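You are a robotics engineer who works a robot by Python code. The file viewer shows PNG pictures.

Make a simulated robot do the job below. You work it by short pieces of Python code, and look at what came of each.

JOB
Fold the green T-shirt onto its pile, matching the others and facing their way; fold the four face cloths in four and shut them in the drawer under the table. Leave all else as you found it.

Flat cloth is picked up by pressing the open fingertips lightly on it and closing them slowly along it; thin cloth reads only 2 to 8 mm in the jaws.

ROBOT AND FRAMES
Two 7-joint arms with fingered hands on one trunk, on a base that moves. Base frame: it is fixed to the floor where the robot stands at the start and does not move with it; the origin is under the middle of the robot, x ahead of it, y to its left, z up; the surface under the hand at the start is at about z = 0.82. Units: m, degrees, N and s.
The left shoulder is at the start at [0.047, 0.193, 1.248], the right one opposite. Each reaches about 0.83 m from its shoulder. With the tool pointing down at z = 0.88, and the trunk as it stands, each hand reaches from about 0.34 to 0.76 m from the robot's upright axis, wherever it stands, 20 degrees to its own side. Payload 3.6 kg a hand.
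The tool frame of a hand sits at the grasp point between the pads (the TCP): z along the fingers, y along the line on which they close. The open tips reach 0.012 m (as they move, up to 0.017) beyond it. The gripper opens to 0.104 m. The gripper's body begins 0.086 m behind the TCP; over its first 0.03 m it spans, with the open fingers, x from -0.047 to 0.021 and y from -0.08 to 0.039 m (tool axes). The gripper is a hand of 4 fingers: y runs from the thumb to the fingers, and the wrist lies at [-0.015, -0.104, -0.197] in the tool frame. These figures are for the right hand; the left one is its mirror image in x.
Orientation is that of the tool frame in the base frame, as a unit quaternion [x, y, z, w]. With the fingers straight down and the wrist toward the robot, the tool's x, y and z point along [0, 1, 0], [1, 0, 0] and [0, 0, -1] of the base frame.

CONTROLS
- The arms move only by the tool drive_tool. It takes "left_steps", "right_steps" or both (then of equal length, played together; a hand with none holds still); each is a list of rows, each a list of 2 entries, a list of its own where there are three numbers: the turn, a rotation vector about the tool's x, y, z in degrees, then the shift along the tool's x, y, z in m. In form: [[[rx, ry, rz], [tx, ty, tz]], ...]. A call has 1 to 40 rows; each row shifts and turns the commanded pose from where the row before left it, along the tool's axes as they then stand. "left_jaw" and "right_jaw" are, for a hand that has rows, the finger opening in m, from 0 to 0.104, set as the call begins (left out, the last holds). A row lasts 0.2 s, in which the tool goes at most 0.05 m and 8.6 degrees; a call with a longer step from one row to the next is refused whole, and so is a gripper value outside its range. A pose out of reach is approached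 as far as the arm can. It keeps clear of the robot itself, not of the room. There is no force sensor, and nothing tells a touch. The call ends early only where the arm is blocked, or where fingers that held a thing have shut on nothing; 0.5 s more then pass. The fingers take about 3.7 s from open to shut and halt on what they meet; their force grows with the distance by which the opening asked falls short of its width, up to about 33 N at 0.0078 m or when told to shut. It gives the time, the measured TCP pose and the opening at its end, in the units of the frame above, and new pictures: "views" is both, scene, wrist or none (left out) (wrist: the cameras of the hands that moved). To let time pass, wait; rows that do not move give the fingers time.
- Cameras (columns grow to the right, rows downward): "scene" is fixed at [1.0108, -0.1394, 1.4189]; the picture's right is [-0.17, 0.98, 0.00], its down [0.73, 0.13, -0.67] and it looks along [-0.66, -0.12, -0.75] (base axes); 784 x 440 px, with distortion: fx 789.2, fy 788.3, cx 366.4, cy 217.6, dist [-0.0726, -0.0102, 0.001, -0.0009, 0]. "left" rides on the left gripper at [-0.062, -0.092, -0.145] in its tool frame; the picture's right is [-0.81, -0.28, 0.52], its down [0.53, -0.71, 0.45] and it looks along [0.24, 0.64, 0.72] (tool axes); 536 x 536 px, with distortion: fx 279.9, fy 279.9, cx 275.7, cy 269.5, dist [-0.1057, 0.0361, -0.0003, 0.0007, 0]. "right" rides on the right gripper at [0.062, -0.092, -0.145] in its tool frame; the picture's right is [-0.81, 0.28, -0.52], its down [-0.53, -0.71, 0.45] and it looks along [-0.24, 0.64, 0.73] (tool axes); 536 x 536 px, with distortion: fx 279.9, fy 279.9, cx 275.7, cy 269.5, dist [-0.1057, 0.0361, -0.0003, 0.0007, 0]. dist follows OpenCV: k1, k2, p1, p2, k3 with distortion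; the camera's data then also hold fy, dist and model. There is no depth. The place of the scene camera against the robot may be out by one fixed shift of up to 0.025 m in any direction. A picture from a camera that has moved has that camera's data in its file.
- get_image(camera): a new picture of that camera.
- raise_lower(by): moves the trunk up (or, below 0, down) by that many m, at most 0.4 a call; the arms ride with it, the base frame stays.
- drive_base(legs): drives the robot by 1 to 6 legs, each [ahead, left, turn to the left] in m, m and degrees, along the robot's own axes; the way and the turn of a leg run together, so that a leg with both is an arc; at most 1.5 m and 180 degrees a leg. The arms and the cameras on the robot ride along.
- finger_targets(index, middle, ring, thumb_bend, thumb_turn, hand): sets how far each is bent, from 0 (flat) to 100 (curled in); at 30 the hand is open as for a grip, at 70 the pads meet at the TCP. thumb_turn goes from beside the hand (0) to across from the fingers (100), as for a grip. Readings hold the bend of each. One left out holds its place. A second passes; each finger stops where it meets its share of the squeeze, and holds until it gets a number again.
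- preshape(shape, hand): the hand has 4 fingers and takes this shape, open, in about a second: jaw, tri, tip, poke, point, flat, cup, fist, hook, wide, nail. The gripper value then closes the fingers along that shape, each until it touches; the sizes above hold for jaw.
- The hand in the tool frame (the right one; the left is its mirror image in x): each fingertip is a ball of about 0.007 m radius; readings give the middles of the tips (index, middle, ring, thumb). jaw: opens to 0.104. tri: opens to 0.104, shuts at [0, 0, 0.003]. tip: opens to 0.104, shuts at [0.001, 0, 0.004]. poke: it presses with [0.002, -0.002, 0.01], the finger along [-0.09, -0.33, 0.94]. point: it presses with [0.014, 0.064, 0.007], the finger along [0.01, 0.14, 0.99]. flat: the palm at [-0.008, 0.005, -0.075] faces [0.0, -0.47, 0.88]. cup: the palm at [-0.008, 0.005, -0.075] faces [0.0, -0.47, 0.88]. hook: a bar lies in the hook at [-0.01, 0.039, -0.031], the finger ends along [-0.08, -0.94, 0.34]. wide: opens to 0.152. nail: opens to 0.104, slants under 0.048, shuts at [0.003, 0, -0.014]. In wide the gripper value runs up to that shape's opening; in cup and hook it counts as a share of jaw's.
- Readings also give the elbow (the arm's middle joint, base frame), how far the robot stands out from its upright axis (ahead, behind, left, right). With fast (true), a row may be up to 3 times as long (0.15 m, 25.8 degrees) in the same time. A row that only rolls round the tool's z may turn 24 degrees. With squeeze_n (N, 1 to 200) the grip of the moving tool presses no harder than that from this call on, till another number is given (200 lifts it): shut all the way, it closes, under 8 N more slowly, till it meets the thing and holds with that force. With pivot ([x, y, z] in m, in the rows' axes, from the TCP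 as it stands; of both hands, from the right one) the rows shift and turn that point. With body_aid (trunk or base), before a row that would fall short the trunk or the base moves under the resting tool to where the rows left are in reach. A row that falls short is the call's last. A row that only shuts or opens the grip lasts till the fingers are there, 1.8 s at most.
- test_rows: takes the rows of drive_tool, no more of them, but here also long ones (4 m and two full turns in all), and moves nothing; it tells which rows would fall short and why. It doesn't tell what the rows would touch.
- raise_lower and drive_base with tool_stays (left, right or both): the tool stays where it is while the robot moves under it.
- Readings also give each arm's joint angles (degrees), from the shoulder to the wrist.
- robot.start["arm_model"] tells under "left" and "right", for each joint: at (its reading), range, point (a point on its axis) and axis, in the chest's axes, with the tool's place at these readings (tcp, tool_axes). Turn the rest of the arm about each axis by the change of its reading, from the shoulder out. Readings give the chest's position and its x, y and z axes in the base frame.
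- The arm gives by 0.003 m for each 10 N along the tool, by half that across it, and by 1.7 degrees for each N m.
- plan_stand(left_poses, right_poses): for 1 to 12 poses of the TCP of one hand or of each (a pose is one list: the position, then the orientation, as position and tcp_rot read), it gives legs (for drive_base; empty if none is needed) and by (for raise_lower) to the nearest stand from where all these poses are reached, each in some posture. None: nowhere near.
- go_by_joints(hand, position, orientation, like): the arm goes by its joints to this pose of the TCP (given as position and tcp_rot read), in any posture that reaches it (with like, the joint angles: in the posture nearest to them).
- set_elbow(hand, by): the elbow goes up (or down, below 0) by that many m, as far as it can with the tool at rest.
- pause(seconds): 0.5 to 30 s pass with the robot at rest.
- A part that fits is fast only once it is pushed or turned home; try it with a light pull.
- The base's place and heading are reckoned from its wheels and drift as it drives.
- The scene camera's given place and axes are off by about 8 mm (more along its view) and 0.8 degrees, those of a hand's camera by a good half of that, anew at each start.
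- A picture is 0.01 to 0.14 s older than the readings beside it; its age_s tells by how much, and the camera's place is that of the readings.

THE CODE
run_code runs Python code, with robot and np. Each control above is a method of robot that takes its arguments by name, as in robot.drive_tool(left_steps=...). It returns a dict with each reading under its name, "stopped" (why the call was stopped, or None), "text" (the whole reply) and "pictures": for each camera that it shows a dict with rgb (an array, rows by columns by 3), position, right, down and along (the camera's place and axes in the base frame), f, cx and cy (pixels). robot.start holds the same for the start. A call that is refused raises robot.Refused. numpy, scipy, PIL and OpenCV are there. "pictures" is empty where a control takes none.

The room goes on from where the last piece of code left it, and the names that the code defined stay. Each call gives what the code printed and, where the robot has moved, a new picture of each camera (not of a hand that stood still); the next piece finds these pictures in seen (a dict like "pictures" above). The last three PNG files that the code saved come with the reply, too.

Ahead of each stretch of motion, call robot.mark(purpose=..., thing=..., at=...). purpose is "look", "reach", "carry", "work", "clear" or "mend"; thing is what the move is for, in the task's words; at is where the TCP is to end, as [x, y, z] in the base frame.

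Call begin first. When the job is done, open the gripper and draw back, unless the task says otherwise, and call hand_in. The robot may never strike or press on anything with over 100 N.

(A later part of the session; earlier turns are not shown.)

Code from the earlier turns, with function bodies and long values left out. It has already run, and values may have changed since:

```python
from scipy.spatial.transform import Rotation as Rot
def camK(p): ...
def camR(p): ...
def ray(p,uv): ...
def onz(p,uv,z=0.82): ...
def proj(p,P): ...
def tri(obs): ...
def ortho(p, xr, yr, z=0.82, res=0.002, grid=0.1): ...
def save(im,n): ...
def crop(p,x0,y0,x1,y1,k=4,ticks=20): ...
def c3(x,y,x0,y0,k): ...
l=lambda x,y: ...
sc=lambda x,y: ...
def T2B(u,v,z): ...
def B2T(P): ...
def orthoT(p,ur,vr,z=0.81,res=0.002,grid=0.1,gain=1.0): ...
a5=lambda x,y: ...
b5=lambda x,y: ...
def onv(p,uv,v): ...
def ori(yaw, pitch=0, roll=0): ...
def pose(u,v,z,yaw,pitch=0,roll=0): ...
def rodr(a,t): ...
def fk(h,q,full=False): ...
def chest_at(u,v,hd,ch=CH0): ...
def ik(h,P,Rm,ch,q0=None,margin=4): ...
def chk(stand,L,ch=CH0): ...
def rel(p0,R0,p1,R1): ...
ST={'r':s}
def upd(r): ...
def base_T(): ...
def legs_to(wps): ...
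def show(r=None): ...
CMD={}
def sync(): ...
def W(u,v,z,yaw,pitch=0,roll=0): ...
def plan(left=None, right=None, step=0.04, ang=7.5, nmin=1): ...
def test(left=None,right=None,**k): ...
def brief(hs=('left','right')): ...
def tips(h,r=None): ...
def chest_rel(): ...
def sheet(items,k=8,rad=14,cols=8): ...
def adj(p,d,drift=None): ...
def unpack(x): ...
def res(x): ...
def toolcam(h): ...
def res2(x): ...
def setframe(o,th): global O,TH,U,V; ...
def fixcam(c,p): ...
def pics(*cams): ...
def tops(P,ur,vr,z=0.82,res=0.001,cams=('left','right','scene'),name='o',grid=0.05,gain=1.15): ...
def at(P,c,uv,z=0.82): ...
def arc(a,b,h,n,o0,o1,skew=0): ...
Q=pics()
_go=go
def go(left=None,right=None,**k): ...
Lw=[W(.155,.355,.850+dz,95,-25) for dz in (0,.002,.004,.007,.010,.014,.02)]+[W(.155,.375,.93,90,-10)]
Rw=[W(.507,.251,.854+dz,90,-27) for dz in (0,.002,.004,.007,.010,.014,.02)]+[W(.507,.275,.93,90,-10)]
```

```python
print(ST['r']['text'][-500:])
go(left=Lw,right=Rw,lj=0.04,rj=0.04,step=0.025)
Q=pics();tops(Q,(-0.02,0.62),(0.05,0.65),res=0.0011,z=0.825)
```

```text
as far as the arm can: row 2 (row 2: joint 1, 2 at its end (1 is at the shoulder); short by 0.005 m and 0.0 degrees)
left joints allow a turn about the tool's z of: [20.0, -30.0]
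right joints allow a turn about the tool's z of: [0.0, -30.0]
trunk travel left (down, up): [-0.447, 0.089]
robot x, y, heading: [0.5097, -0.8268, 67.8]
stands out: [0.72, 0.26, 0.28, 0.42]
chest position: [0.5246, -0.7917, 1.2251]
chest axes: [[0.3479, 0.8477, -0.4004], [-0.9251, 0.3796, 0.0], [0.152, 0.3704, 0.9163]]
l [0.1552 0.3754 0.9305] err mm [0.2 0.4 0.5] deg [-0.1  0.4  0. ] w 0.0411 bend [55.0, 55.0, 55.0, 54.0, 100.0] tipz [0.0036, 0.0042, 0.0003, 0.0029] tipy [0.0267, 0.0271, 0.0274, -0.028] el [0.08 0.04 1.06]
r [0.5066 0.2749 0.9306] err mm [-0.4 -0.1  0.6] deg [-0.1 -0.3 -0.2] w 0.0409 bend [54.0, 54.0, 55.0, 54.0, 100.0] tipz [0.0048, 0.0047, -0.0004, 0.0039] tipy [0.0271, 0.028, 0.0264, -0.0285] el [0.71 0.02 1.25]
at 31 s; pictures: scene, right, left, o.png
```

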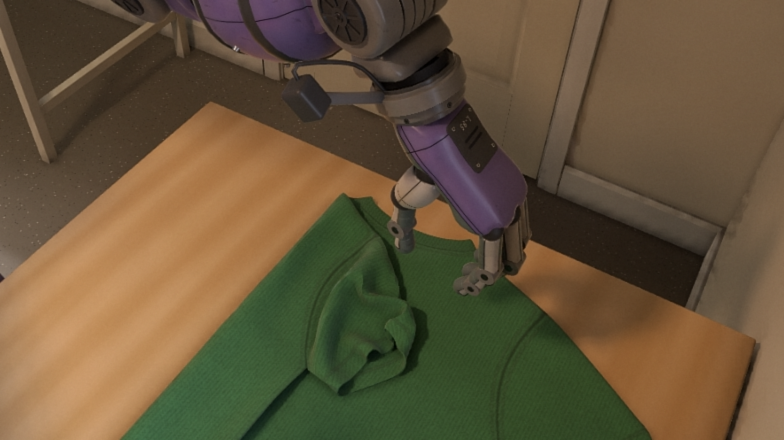

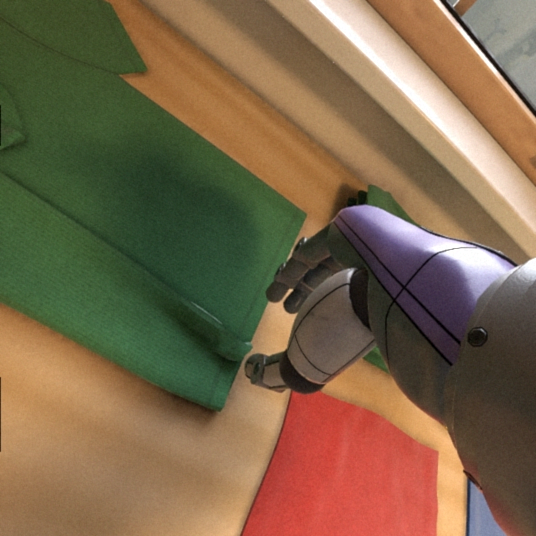

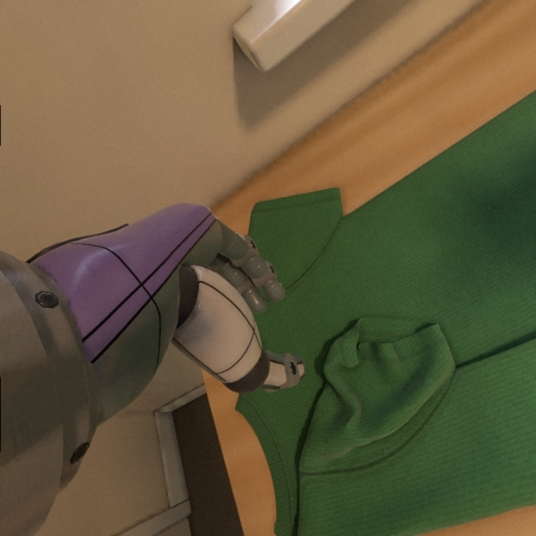

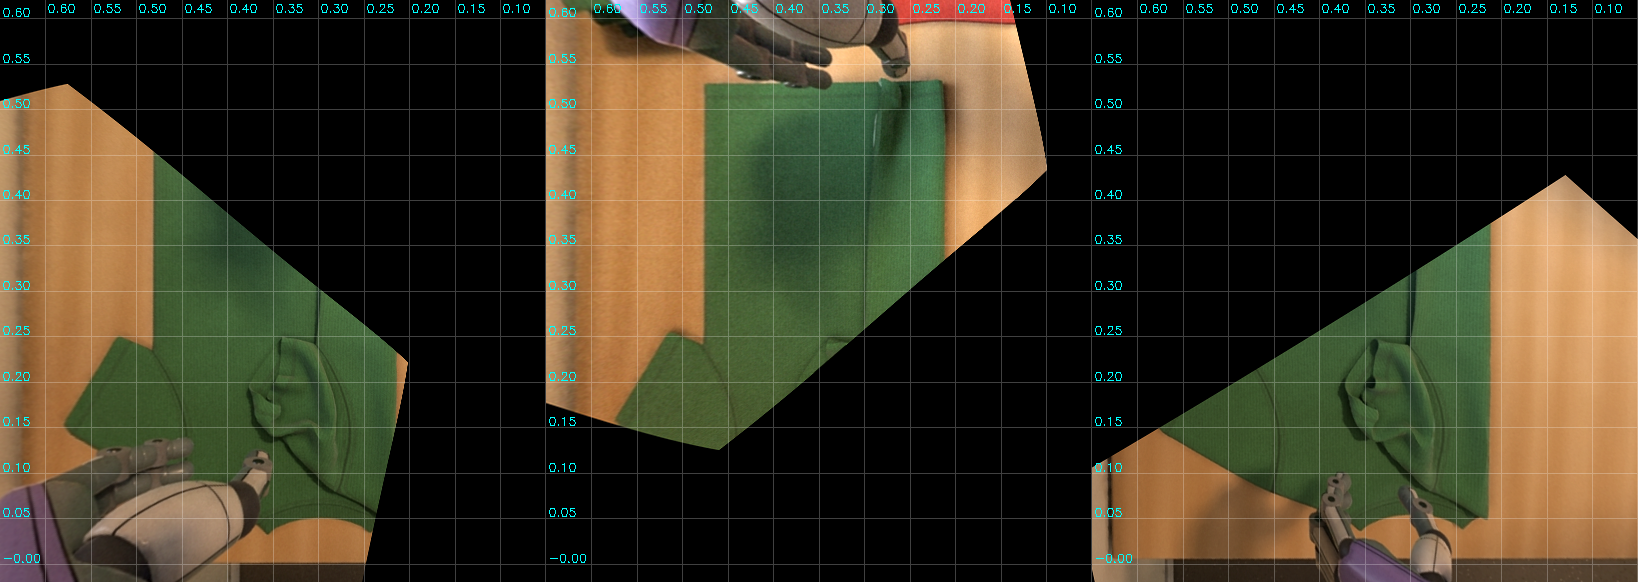

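```python
save(np.hstack([crop(Q['scene'],280,220,440,410,5),crop(Q['left'],290,300,470,490,5)]),'a')
save(crop(Q['right'],130,260,290,420,5),'b')
```

```text
at 31 s; pictures: a.png, b.png
```

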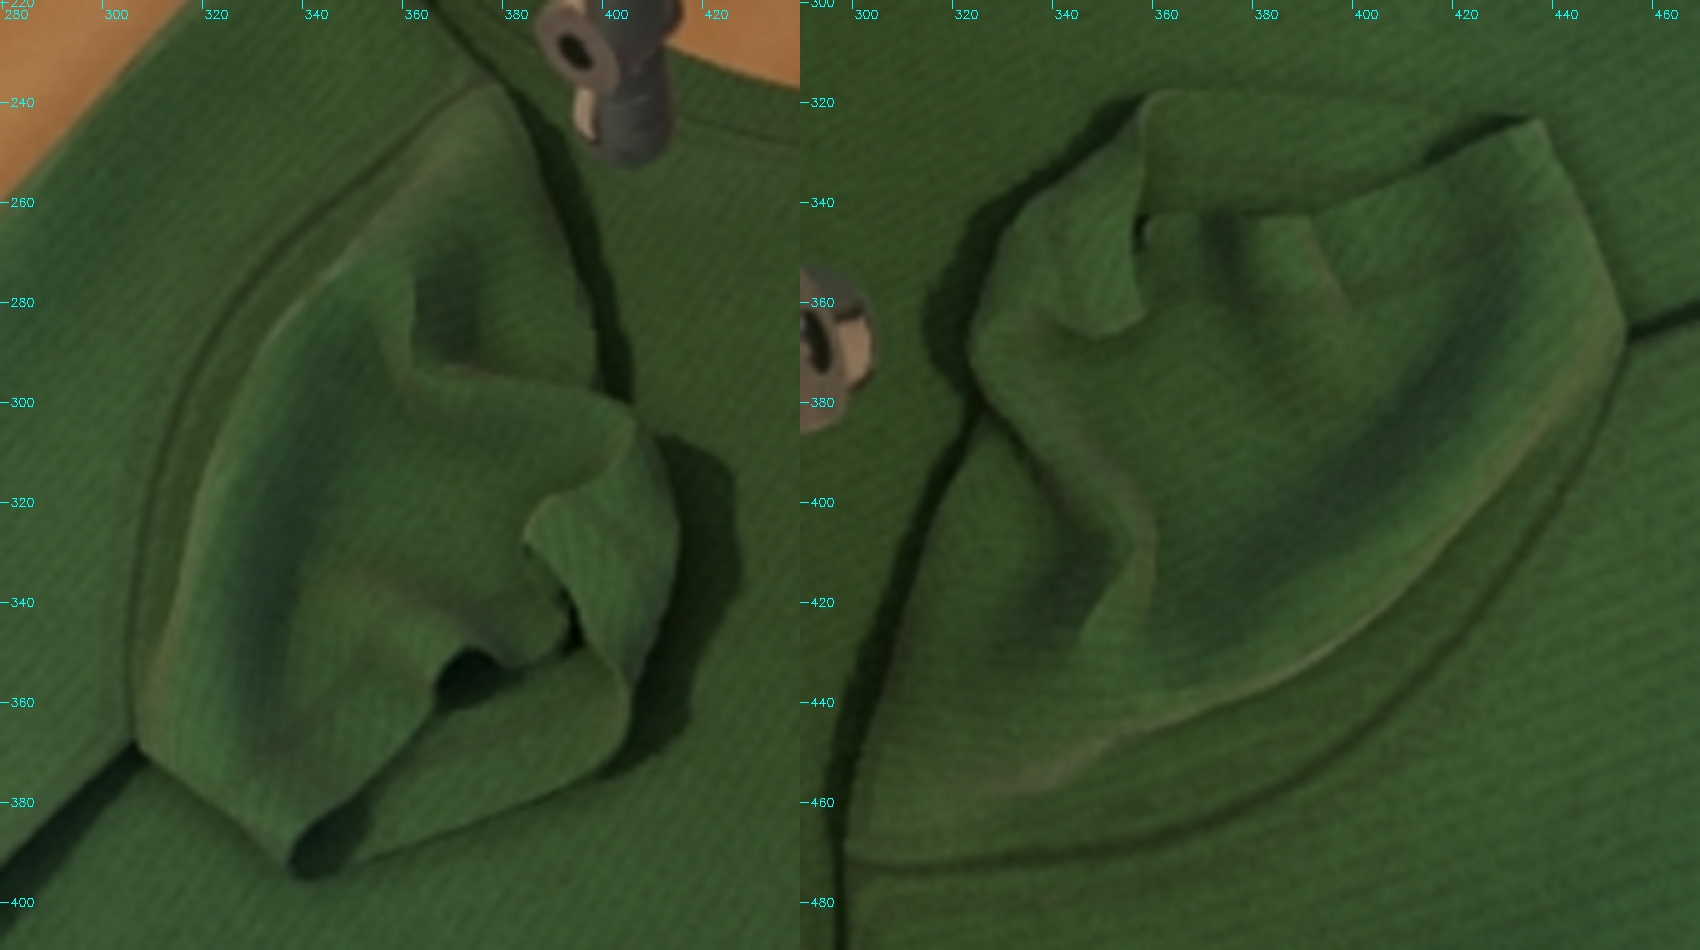

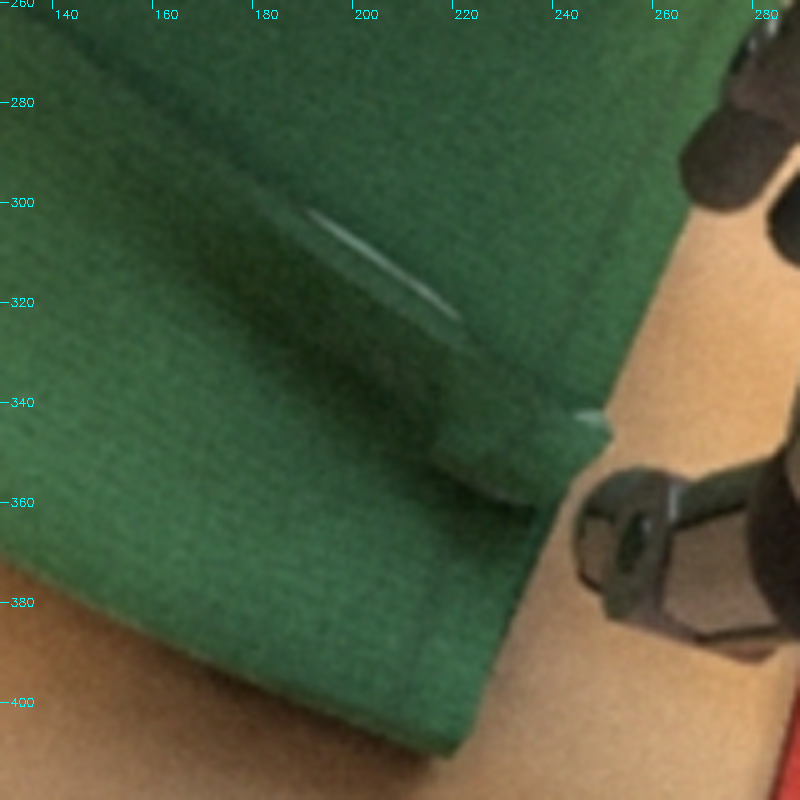

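```python
def chest_now(): return np.array(ST['r']['chest position']),np.array(ST['r']['chest axes']).T
p,R=W(.503,.275,.94,90,0)
q,e,ea=ik('right',p,R,chest_now(),q0=[45,20,-12,100,15,-85,14]);print(q,e,ea)
robot.mark(purpose='reach',thing='green T-shirt',at=list(p))
r=upd(robot.go_by_joints(hand='right',position=list(p),orientation=list(R.as_quat()),like=list(q)));show();sync()
r=upd(robot.raise_lower(by=-0.12,tool_stays='both'));show();print(r['text'][:200])
```

```text
[ 54.6305  15.1156 -14.7295 105.2348  13.3746 -95.1491  17.4177] 2.247244171537635e-07 8.643813930310036e-05
stopped: None t 35.2 base [ 0.328 -0.287 89.519] out [0.73, 0.26, 0.32, 0.33] trunk [-0.447, 0.089] chest [ 0.3291 -0.2491  1.2254] pitch 23.6
  left [0.1552 0.3755 0.9305] w 0.0411 q [77.5, 12.5, -21.9, 63.7, 19.8, -86.0, 13.7] el [0.083 0.036 1.059]
  right [0.5029 0.2754 0.9403] w 0.0407 q [54.7, 15.0, -14.6, 105.0, 13.3, -95.2, 17.2] el [ 0.597 -0.052  0.972]
stopped: None t 37.5 base [ 0.328 -0.287 89.519] out [0.73, 0.28, 0.33, 0.34] trunk [-0.327, 0.209] chest [ 0.3295 -0.2235  1.1076] pitch 32.8
  left [0.155  0.3749 0.9312] w 0.0411 q [94.9, 14.1, -20.3, 74.6, 22.9, -104.1, 15.7] el [0.073 0.078 0.978]
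  right [0.503  0.2748 0.941 ] w 0.0407 q [78.1, 16.5, -14.3, 112.7, 20.4, -115.4, 21.1] el [0.606 0.024 0.905]
time_s: 37.5
left_position: [0.5936, -0.1476, 0.9312]
left_tcp_rot: [0.188, 0.978, -0.084, -0.02]
left_gripper_width: 0.0411
left_shape: jaw
left_bend: [55.0, 55.0, 55.0, 54.0, 100.0]
left_fingertips:
at 38 s; pictures: scene, right
```

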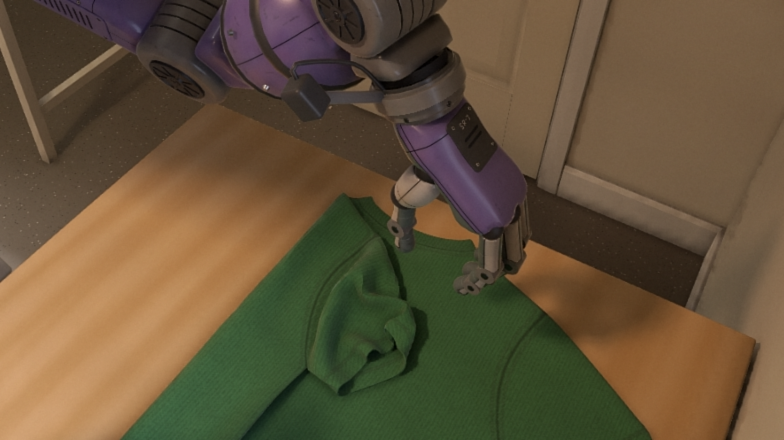

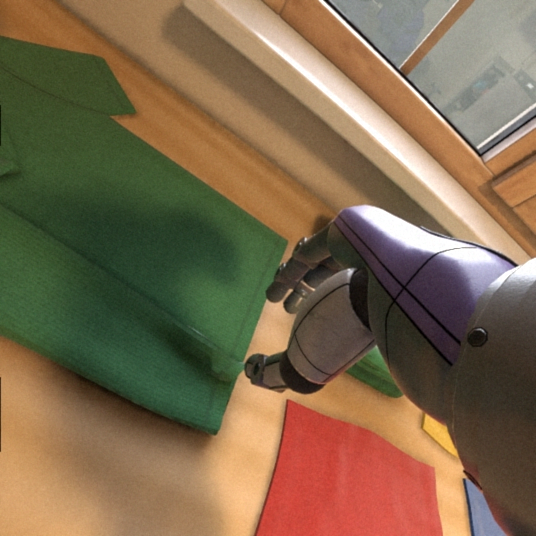

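```python
CH2=chest_rel();print(CH2)
for vv in (-0.24,-0.21,-0.18):
  print(vv)
  chk((0.328,vv,90),[('left',(.162,.548,.833,100)),('right',(.503,.458,.833,90)),('left',(.16,.26,.86,85,20)),('right',(.503,.345,.85,90,20)),('right',(.503,.25,.842,90,0)),('left',(.16,.33,.842,90,0))],CH2)
print(robot.test_rows(left_steps=[rel(*CMD['left'],*W(.162,.548,.833,100))])['text'])
```

```text
(array([ 0.0636, -0.0006,  1.1076]), array([[ 0.8403,  0.002 ,  0.5421],
       [-0.0016,  1.    , -0.0011],
       [-0.5421,  0.    ,  0.8403]]))
-0.24
l (0.162, 0.548, 0.833, 100) OK  [113   1 -49  11  35 -52  22] [0.15 0.15 1.06]
r (0.503, 0.458, 0.833, 90) OK  [ 82   9 -14  73  11 -83  10] [0.56 0.09 0.91]
l (0.16, 0.26, 0.86, 85, 20) OK  [ 40  16  -6 138   9 -86  13] [ 0.05 -0.09  0.8 ]
r (0.503, 0.345, 0.85, 90, 20) OK  [ 52  13 -10 120   4 -80  15] [ 0.59 -0.03  0.82]
r (0.503, 0.25, 0.842, 90, 0) OK  [  53   13   -8  129   11 -110   16] [ 0.59 -0.03  0.82]
l (0.16, 0.33, 0.842, 90, 0) OK  [  63   10   -9  111    9 -102   12] [0.09 0.02 0.84]
-0.21
l (0.162, 0.548, 0.833, 100) OK  [ 96   6 -23  45  10 -71  23] [0.12 0.16 0.98]
r (0.503, 0.458, 0.833, 90) OK  [ 77  11 -14  83  12 -87  12] [0.57 0.1  0.89]
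l (0.16, 0.26, 0.86, 85, 20) NO 0.015 2.3 [ 39  13  -4 140  10 -89   9] [ 0.07 -0.07  0.8 ]
r (0.503, 0.345, 0.85, 90, 20) OK  [ 47  15 -10 126   4 -82  16] [ 0.6  -0.03  0.81]
r (0.503, 0.25, 0.842, 90, 0) OK  [  50   19  -11  136   15 -111   22] [ 0.62 -0.02  0.82]
l (0.16, 0.33, 0.842, 90, 0) OK  [  60   16  -13  118   13 -104   19] [0.06 0.03 0.84]
-0.18
l (0.162, 0.548, 0.833, 100) OK  [ 88   5 -15  61   3 -79  20] [0.12 0.17 0.94]
r (0.503, 0.458, 0.833, 90) OK  [ 73  14 -16  92  14 -91  16] [0.59 0.12 0.88]
l (0.16, 0.26, 0.86, 85, 20) NO 0.036 6.2 [ 39   0   4 140  10 -95  -5] [ 0.13 -0.04  0.79]
r (0.503, 0.345, 0.85, 90, 20) OK  [ 43  16 -10 133   4 -84  18] [ 0.6  -0.02  0.81]
r (0.503, 0.25, 0.842, 90, 0) NO 0.005 1.3 [  52   35  -20  140   26 -108   41] [0.69 0.01 0.86]
l (0.16, 0.33, 0.842, 90, 0) OK  [  56   16  -12  125   13 -107   19] [0.06 0.05 0.83]
left hand would fall short: row 1 (row 1: the arm is stretched; short by 0.064 m and 5.0 degrees; no clear posture reaches the last pose from here; it does with the base 0.1 m ahead and 0.0 to the left; with body_aid the robot looks for a place from which the rows are in reach)
left fingertips at the last pose, as now bent (base frame): [[0.675, 0.035, 0.828], [0.659, 0.039, 0.828], [0.642, 0.043, 0.832], [0.658, -0.017, 0.829]]
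at 38 s; pictures: scene
```

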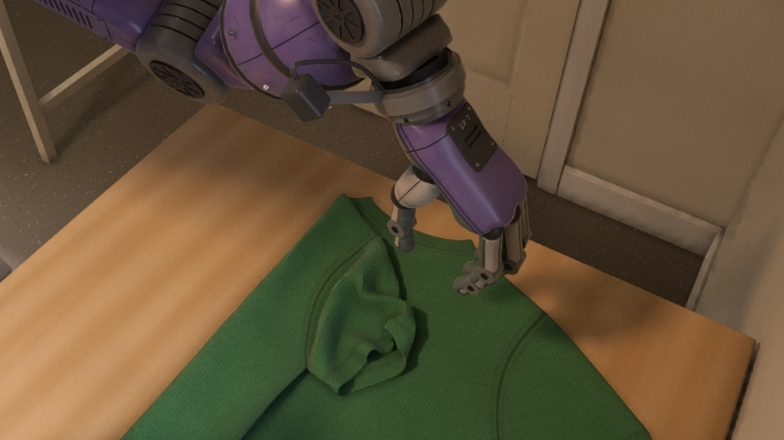

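```python
def CHZ(z):
    zs=[1.1076,1.225,1.2544,1.317];x=np.polyval(np.polyfit(zs[:3],[0.0636,0.0382,0.0287],2),z);p=np.polyval(np.polyfit(zs[:3],[32.8,23.6,19.9],2),z)
    return np.array([x,0,z]),Rot.from_euler('y',p,degrees=True).as_matrix()
for zc,vv in ((1.19,-0.19),(1.19,-0.17),(1.21,-0.17)):
  print(zc,vv)
  chk((0.31,vv,90),[('left',(.162,.548,.833,100)),('right',(.503,.458,.833,90)),('left',(.16,.26,.86,85,20)),('left',(.16,.4,.96,90,10)),('right',(.503,.345,.85,90,20)),('right',(.503,.25,.842,90,0)),('left',(.16,.33,.842,90,0))],CHZ(zc))
```

```text
1.19 -0.19
l (0.162, 0.548, 0.833, 100) OK  [ 86   1 -19  36   3 -59  24] [0.12 0.16 1.04]
r (0.503, 0.458, 0.833, 90) OK  [ 63  12 -13  79  12 -75  10] [0.56 0.08 0.95]
l (0.16, 0.26, 0.86, 85, 20) OK  [ 18  14 -10 136   0 -68  14] [ 0.05 -0.15  0.88]
l (0.16, 0.4, 0.96, 90, 10) OK  [ 61  12 -15 110   8 -94  18] [0.06 0.07 0.94]
r (0.503, 0.345, 0.85, 90, 20) OK  [ 31  15  -7 119   3 -64  15] [ 0.58 -0.08  0.88]
r (0.503, 0.25, 0.842, 90, 0) OK  [ 29  17  -6 130  10 -93  15] [ 0.59 -0.09  0.88]
l (0.16, 0.33, 0.842, 90, 0) OK  [ 43  10 -13 113   4 -91  16] [ 0.07 -0.01  0.89]
1.19 -0.17
l (0.162, 0.548, 0.833, 100) OK  [ 81   7 -28  50   9 -65  29] [0.1  0.16 1.02]
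r (0.503, 0.458, 0.833, 90) OK  [ 60  14 -14  85  13 -77  13] [0.57 0.08 0.94]
l (0.16, 0.26, 0.86, 85, 20) OK  [ 14  14 -10 139  -1 -67  14] [ 0.05 -0.15  0.88]
l (0.16, 0.4, 0.96, 90, 10) OK  [ 59  14 -16 115   9 -96  20] [0.05 0.08 0.93]
r (0.503, 0.345, 0.85, 90, 20) OK  [ 27  14  -6 123   3 -65  14] [ 0.58 -0.08  0.88]
r (0.503, 0.25, 0.842, 90, 0) OK  [ 25  18  -6 134  10 -93  17] [ 0.6  -0.08  0.88]
l (0.16, 0.33, 0.842, 90, 0) OK  [ 41  15 -16 118   7 -92  21] [ 0.04 -0.    0.89]
1.21 -0.17
l (0.162, 0.548, 0.833, 100) OK  [ 79   3 -21  43   3 -60  26] [0.11 0.16 1.04]
r (0.503, 0.458, 0.833, 90) OK  [ 58  15 -16  81  13 -73  14] [0.57 0.08 0.96]
l (0.16, 0.26, 0.86, 85, 20) OK  [ 11  14 -10 136  -2 -62  14] [ 0.05 -0.16  0.9 ]
l (0.16, 0.4, 0.96, 90, 10) OK  [ 54  12 -14 113   6 -92  18] [0.06 0.06 0.95]
r (0.503, 0.345, 0.85, 90, 20) OK  [ 24  14  -6 120   2 -61  14] [ 0.57 -0.09  0.9 ]
r (0.503, 0.25, 0.842, 90, 0) OK  [ 22  18  -7 131   9 -88  16] [ 0.59 -0.1   0.9 ]
l (0.16, 0.33, 0.842, 90, 0) OK  [ 38  13 -15 115   5 -88  19] [ 0.05 -0.02  0.91]
at 38 s; pictures: none, as the robot has not moved
```

```python
robot.mark(purpose='reach',thing='green T-shirt',at=list(CMD['left'][0]))
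r=upd(robot.raise_lower(by=0.11,tool_stays='both'));show()
r=upd(robot.drive_base(legs=legs_to([(0.315,-0.17,90)]),tool_stays='both'));show();sync()
print([l for l in r['text'].split('\n') if not l.split(':')[0] in r])
Q=pics();tops(Q,(-0.02,0.62),(0.05,0.65),res=0.0011,z=0.82)
```

```text
stopped: None t 39.9 base [ 0.328 -0.287 89.519] out [0.73, 0.26, 0.32, 0.35] trunk [-0.437, 0.099] chest [ 0.3293 -0.2455  1.2138] pitch 24.8
  left [0.1553 0.3751 0.9288] w 0.0411 q [79.2, 13.5, -22.9, 65.7, 21.2, -87.8, 14.7] el [0.078 0.04  1.049]
  right [0.5031 0.2754 0.9391] w 0.0407 q [57.7, 18.4, -17.5, 106.4, 16.7, -96.3, 21.0] el [ 0.614 -0.044  0.97 ]
stopped: None t 43.2 base [ 0.315 -0.171 89.919] out [0.62, 0.26, 0.35, 0.38] trunk [-0.436, 0.1] chest [ 0.3167 -0.1296  1.2138] pitch 24.8
  left [0.1558 0.3741 0.9296] w 0.0411 q [61.6, 18.8, -20.9, 102.4, 21.5, -104.3, 24.2] el [0.033 0.089 0.983]
  right [0.504  0.2737 0.9396] w 0.0407 q [40.5, 24.5, -11.3, 133.9, 18.7, -105.9, 25.7] el [ 0.634 -0.007  0.937]
[]
at 43 s; pictures: scene, o.png
```

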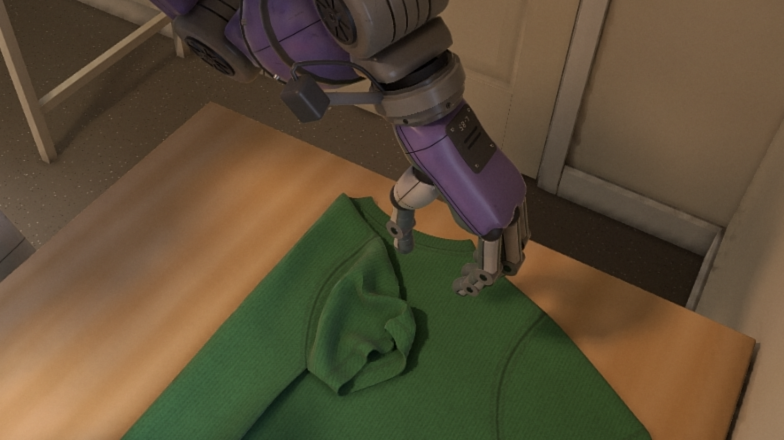

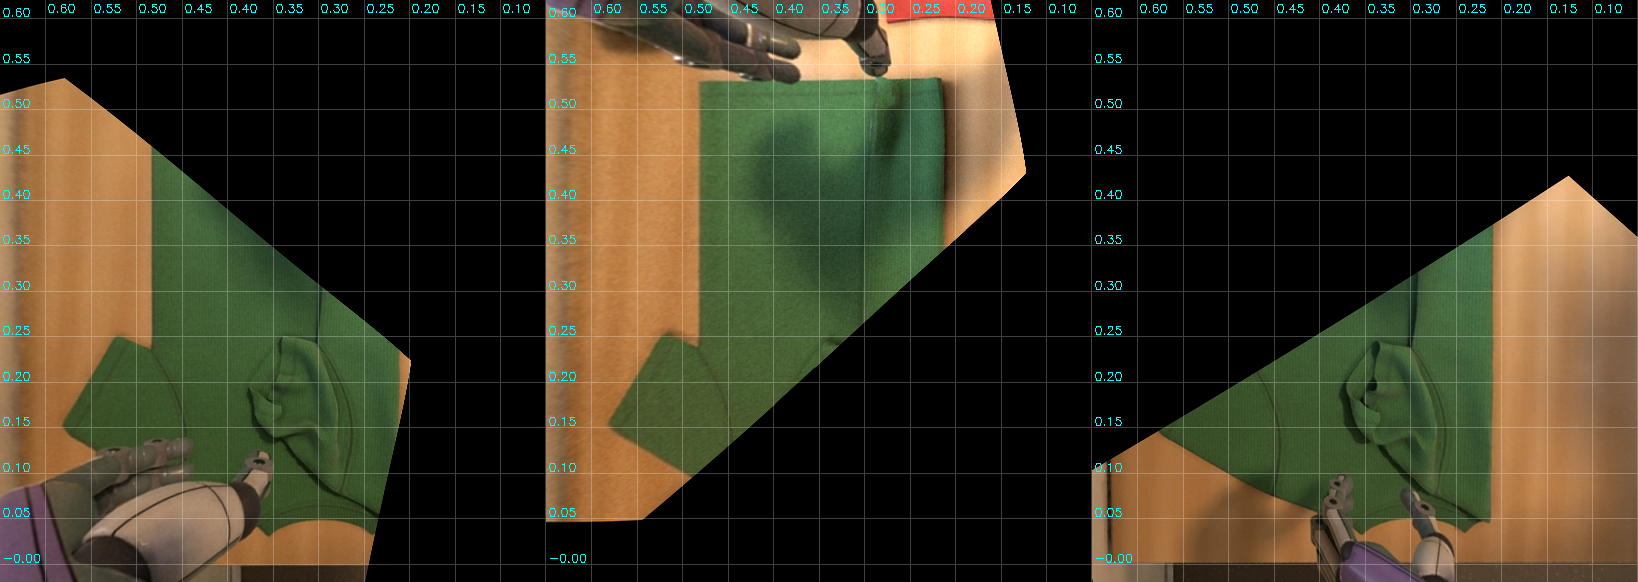

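```python
Lw=[W(.177,.315,.875,92,-20),W(.177,.312,.849,92,-20),W(.172,.385,.848,92,-20),W(.17,.42,.88,96,-12),W(.168,.553,.86,100,0),W(.168,.553,.846,100,0)]
Rw=[W(.505,.232,.875,90,-18),W(.505,.228,.848,90,-18),W(.505,.282,.847,90,-18),W(.506,.32,.88,90,-10),W(.507,.460,.86,90,0),W(.507,.460,.846,90,0)]
st=[0.03,0.02,0.015,0.03,0.04,0.02]
test(left=Lw,right=Rw,step=st)
```

```text
17 rows: every row is in reach
left fingertips at the last pose, as now bent (base frame): [[0.683, 0.038, 0.842], [0.666, 0.041, 0.842], [0.649, 0.046, 0.846], [0.665, -0.015, 0.843]]
right fingertips at the last pose, as now bent (base frame): [[0.957, -0.172, 0.842], [0.973, -0.177, 0.842], [0.988, -0.184, 0.846], [0.942, -0.225, 0.843]]
at 43 s; pictures: scene
```

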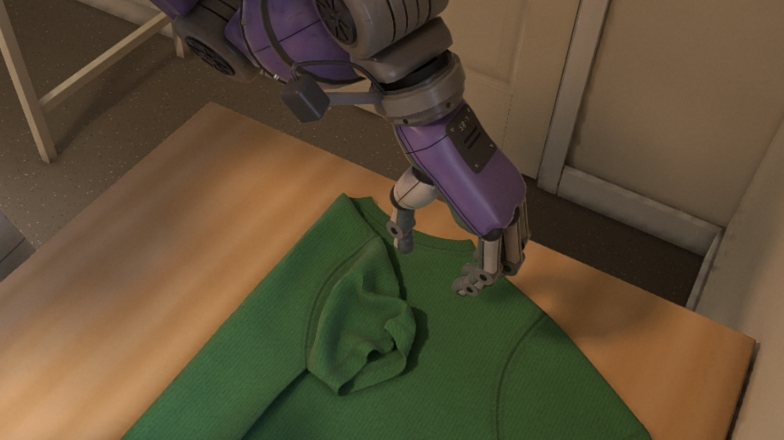

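```python
robot.mark(purpose='work',thing='green T-shirt',at=list(Lw[2][0]))
go(left=Lw[:3],right=Rw[:3],step=st[:3],lj=0.032,rj=0.032)
robot.mark(purpose='reach',thing='green T-shirt',at=list(Lw[-1][0]))
go(left=Lw[3:],right=Rw[3:],step=st[3:])
Q=pics();tops(Q,(-0.02,0.62),(0.1,0.65),res=0.001,z=0.82)
```

```text
l [0.1716 0.385  0.8481] err mm [-0.4  0.   0.1] deg [-0.1  0.2  0.1] w 0.0293 bend [58.0, 58.0, 58.0, 59.0, 100.0] tipz [0.0039, 0.0032, -0.0002, 0.0031] tipy [0.0232, 0.024, 0.0227, -0.0229] el [0.06 0.1  0.98]
r [0.505  0.2821 0.8467] err mm [-0.   0.1 -0.3] deg [ 0.3  0.1 -0. ] w 0.0326 bend [58.0, 58.0, 58.0, 58.0, 100.0] tipz [0.0039, 0.004, -0.0002, 0.0036] tipy [0.0233, 0.0231, 0.0222, -0.0239] el [0.63 0.01 0.94]
l [0.1684 0.5525 0.8467] err mm [ 0.4 -0.5  0.7] deg [0.1 0.1 0.1] w 0.0293 bend [58.0, 58.0, 58.0, 59.0, 100.0] tipz [0.0039, 0.0032, -0.0002, 0.0031] tipy [0.0232, 0.024, 0.0227, -0.0229] el [0.11 0.16 1.06]
r [0.5074 0.4598 0.8466] err mm [ 0.4 -0.2  0.6] deg [-0.  -0.2 -0. ] w 0.0328 bend [58.0, 58.0, 58.0, 58.0, 100.0] tipz [0.0039, 0.004, -0.0002, 0.0036] tipy [0.0233, 0.0231, 0.0222, -0.0239] el [0.59 0.08 0.98]
at 47 s; pictures: scene, right, left, o.png
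```

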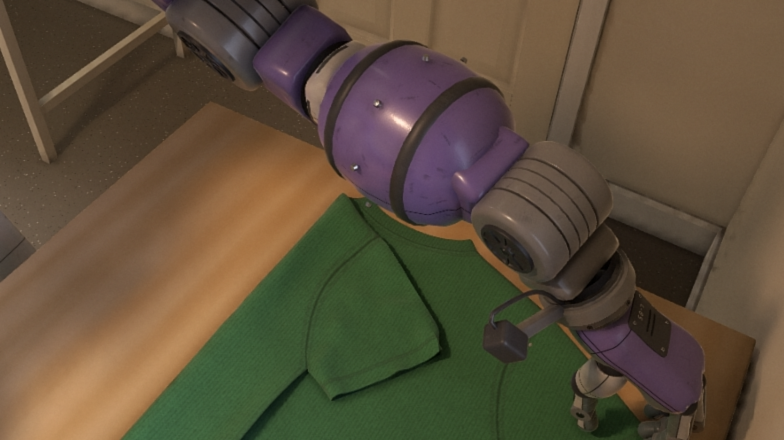

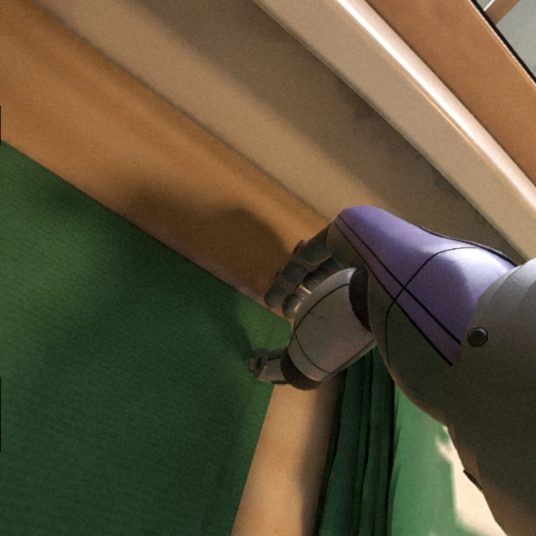

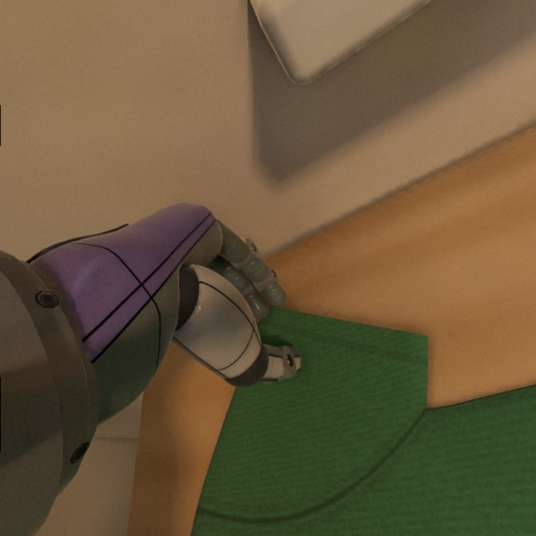

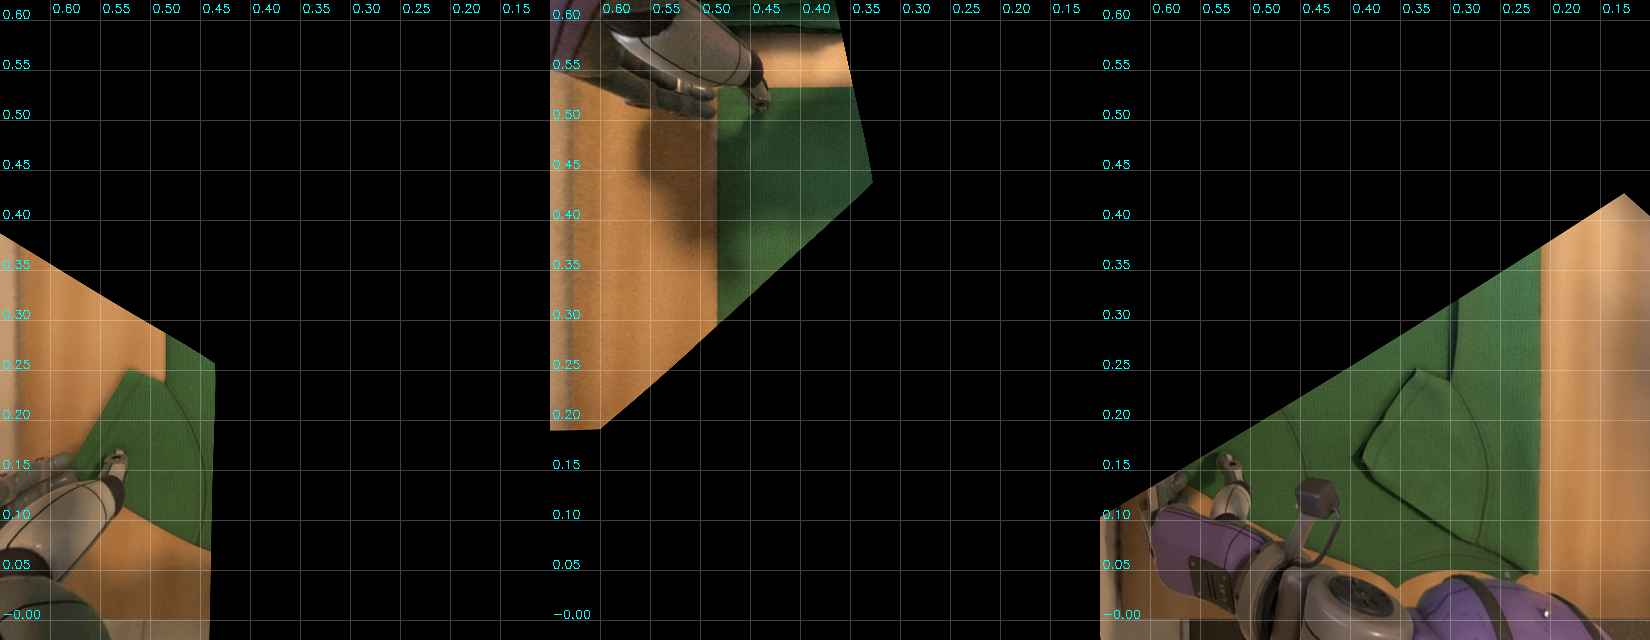

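```python
def ydir(yaw): return np.array([np.cos(np.radians(yaw)),np.sin(np.radians(yaw))])
def pinch(L=None,R=None,w=0.032,n=7,**k):
    # L,R = (u,v,z,yaw,shift): lower to z, then close while TCP shifts by 'shift' along tool y
    a={h:[W(*g[:4])] for h,g in (('left',L),('right',R)) if g}
    go(**a,step=0.012)
    m=max(2,int(round(w/0.0056)))
    a={h:[W(*(np.array(g[:2])+ydir(g[3])*g[4]*min(1,(i+1)/(m-1))),g[2],g[3]) for i in range(m+1)] for h,g in (('left',L),('right',R)) if g}
    go(**a,lj=0 if L else None,rj=0 if R else None,**k)
robot.mark(purpose='reach',thing='green T-shirt',at=list(T2B(.170,.54,.831)))
pinch(L=(.167,.553,.831,100,-0.013),R=(.508,.462,.831,90,-0.013))
Q=pics();tops(Q,(-0.02,0.62),(0.1,0.65),res=0.001,z=0.82)
```

```text
l [0.1669 0.553  0.8328] err mm [-0.1  0.   1.8] deg [0.  0.1 0.1] w 0.0295 bend [58.0, 59.0, 58.0, 59.0, 100.0] tipz [0.0039, 0.0038, -0.0002, 0.0022] tipy [0.0232, 0.0219, 0.0227, -0.0243] el [0.12 0.17 1.06]
r [0.5079 0.4616 0.833 ] err mm [-0.1 -0.4  2. ] deg [-0.2 -0.2 -0. ] w 0.033 bend [58.0, 58.0, 58.0, 57.0, 100.0] tipz [0.0039, 0.004, -0.0002, 0.0036] tipy [0.0233, 0.0231, 0.0222, -0.0239] el [0.59 0.08 0.97]
l [0.1689 0.54   0.8332] err mm [-0.4 -0.2  2.2] deg [0.  0.2 0.1] w 0.0 bend [68.0, 71.0, 72.0, 70.0, 100.0] tipz [0.0053, 0.0038, -0.0001, 0.0037] tipy [0.0042, 0.0029, -0.0007, -0.007] el [0.1  0.15 1.04]
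r [0.5081 0.4489 0.8341] err mm [ 0.1 -0.1  3.1] deg [-0.1 -0.1 -0. ] w 0.0 bend [70.0, 71.0, 72.0, 70.0, 100.0] tipz [0.0047, 0.005, 0.0001, 0.0046] tipy [0.0048, 0.0029, 0.0001, -0.0105] el [0.6  0.07 0.97]
at 50 s; pictures: scene, right, left, o.png
```

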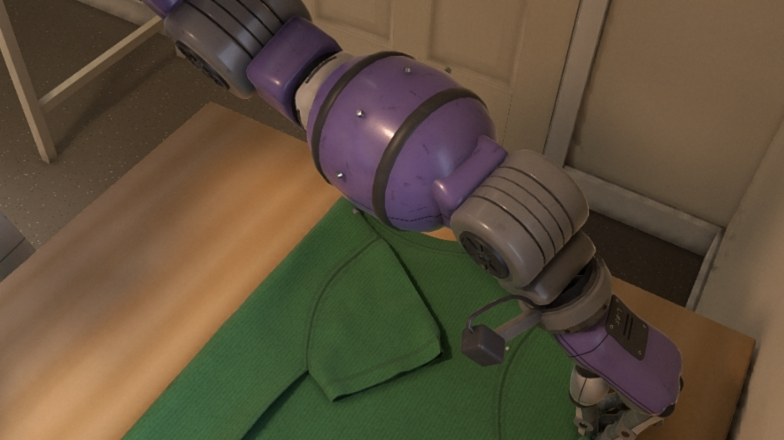

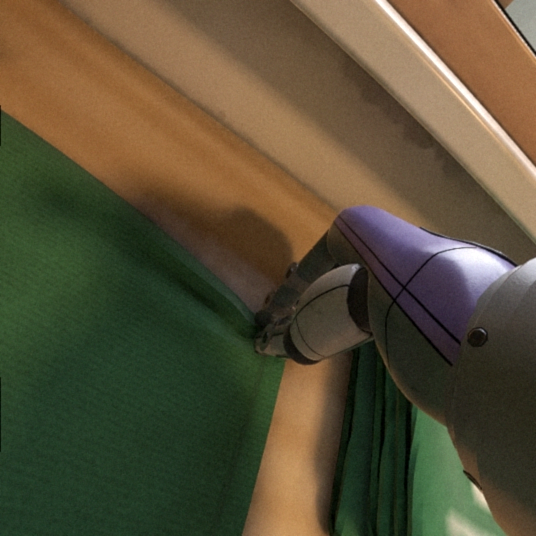

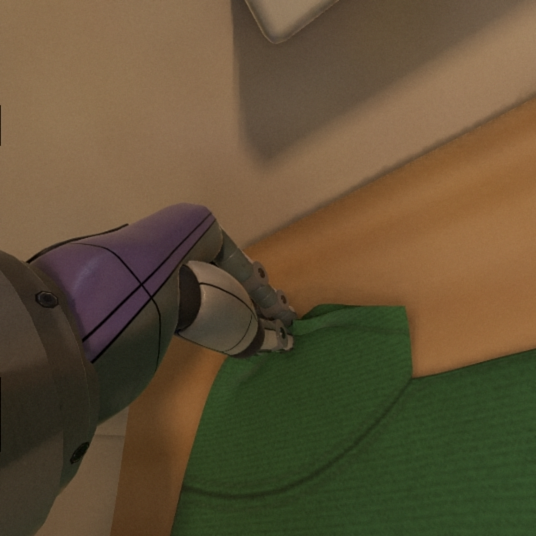

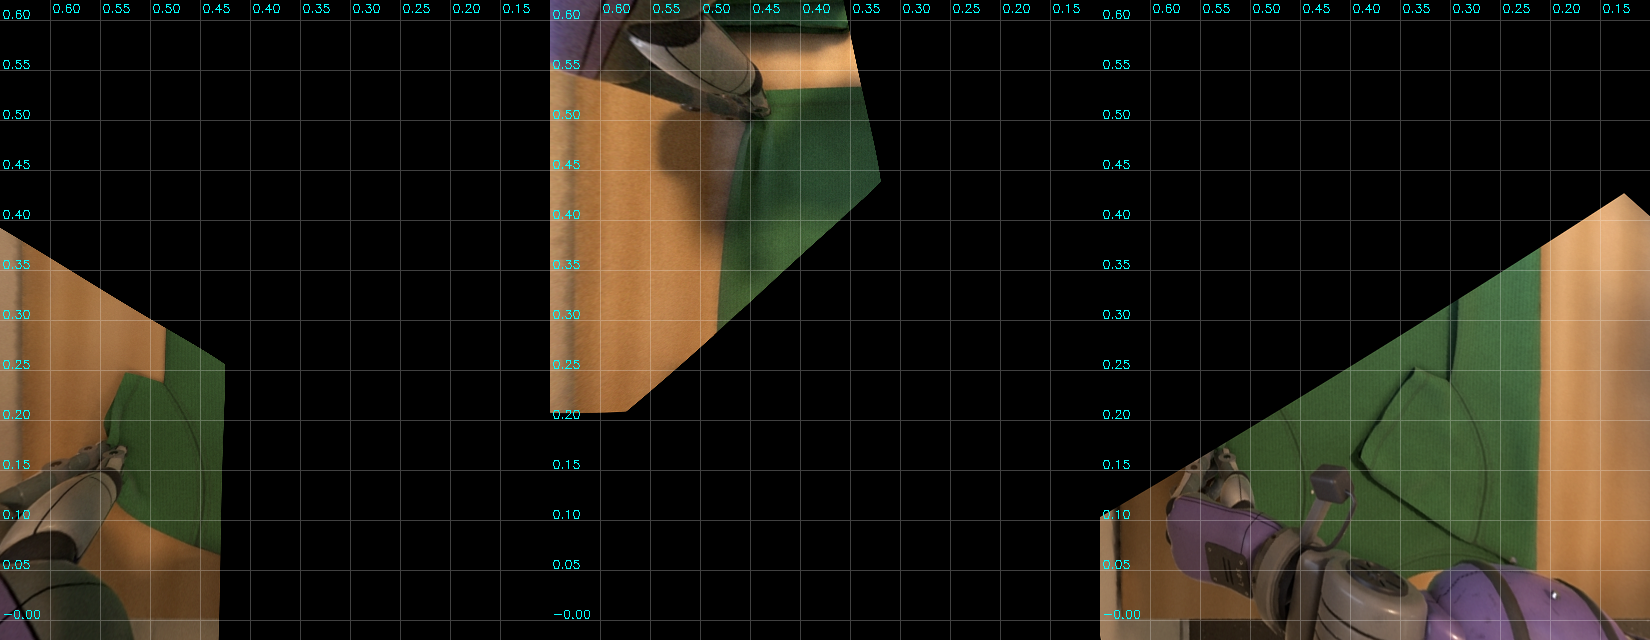

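```python
Lw=arc((.169,.540,.833),(.166,.262,.857),.112,14,(100,0),(85,22))
Rw=arc((.508,.449,.834),(.508,.349,.852),.045,14,(90,0),(90,25))
test(left=Lw,right=Rw)
robot.mark(purpose='work',thing='green T-shirt',at=list(Lw[-1][0]))
go(left=Lw[:5],right=Rw[:5])
```

```text
14 rows: every row is in reach
left fingertips at the last pose, as now bent (base frame): [[0.571, -0.255, 0.854], [0.554, -0.248, 0.855], [0.537, -0.244, 0.856], [0.559, -0.26, 0.851]]
right fingertips at the last pose, as now bent (base frame): [[0.908, -0.295, 0.849], [0.923, -0.302, 0.85], [0.938, -0.313, 0.852], [0.911, -0.308, 0.846]]
l [0.1682 0.4608 0.9414] err mm [ 0.1 -0.5  0.7] deg [-0.1  0.1  0.1] w 0.0 bend [68.0, 71.0, 72.0, 70.0, 100.0] tipz [0.0046, 0.0038, -0.0001, 0.0039] tipy [0.0039, 0.0029, -0.0007, -0.0059] el [0.04 0.1  1.  ]
r [0.5082 0.4207 0.8801] err mm [0.2 0.  0.5] deg [0.1 0.1 0. ] w 0.0 bend [69.0, 71.0, 72.0, 70.0, 100.0] tipz [0.0047, 0.0044, 0.0001, 0.0033] tipy [0.0048, 0.0032, 0.0001, -0.0084] el [0.62 0.04 0.95]
at 52 s; pictures: scene, right, left
```

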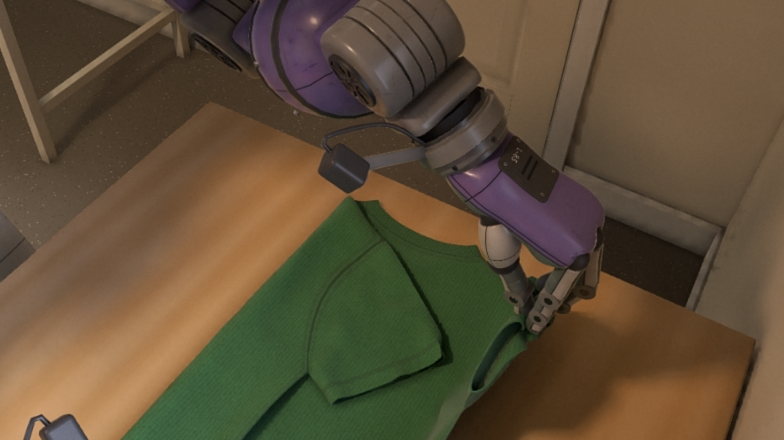

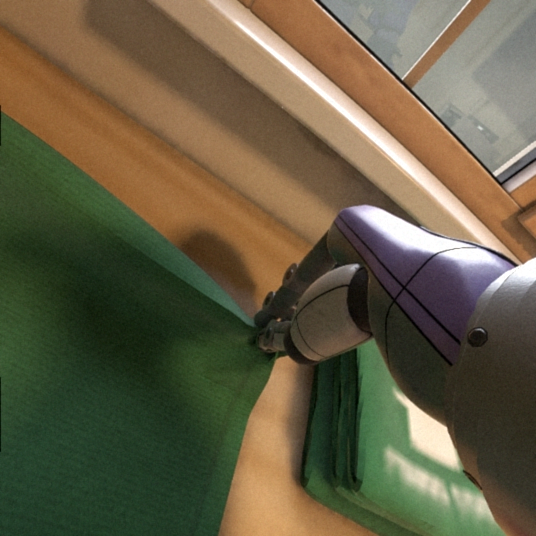

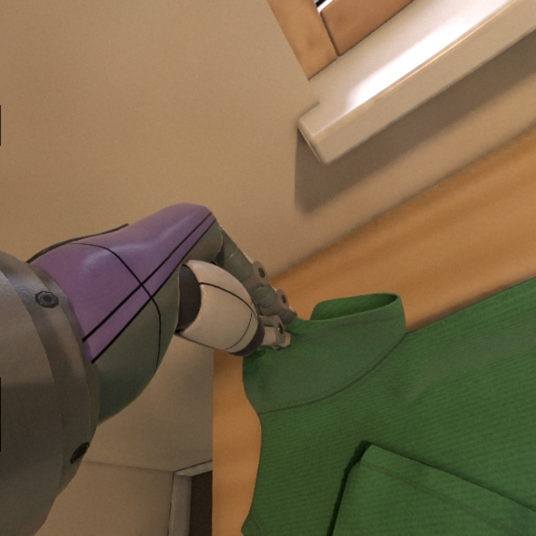

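```python
go(left=Lw[5:],right=Rw[5:])
Q=pics();tops(Q,(-0.02,0.62),(0.1,0.55),res=0.0009,z=0.823)
```

```text
l [0.1659 0.2616 0.857 ] err mm [-0.1 -0.4  0. ] deg [0.3 0.  0. ] w 0.0 bend [68.0, 71.0, 72.0, 70.0, 100.0] tipz [0.0046, 0.0038, -0.0001, 0.0039] tipy [0.0039, 0.0029, -0.0007, -0.0059] el [-0.05 -0.12  0.95]
r [0.5083 0.3492 0.852 ] err mm [0.3 0.2 0. ] deg [ 0.  -0.2 -0.2] w 0.0 bend [69.0, 71.0, 72.0, 70.0, 100.0] tipz [0.0047, 0.0044, 0.0001, 0.0023] tipy [0.0048, 0.0032, 0.0001, -0.0067] el [ 0.63 -0.09  0.92]
at 55 s; pictures: scene, right, left, o.png
```

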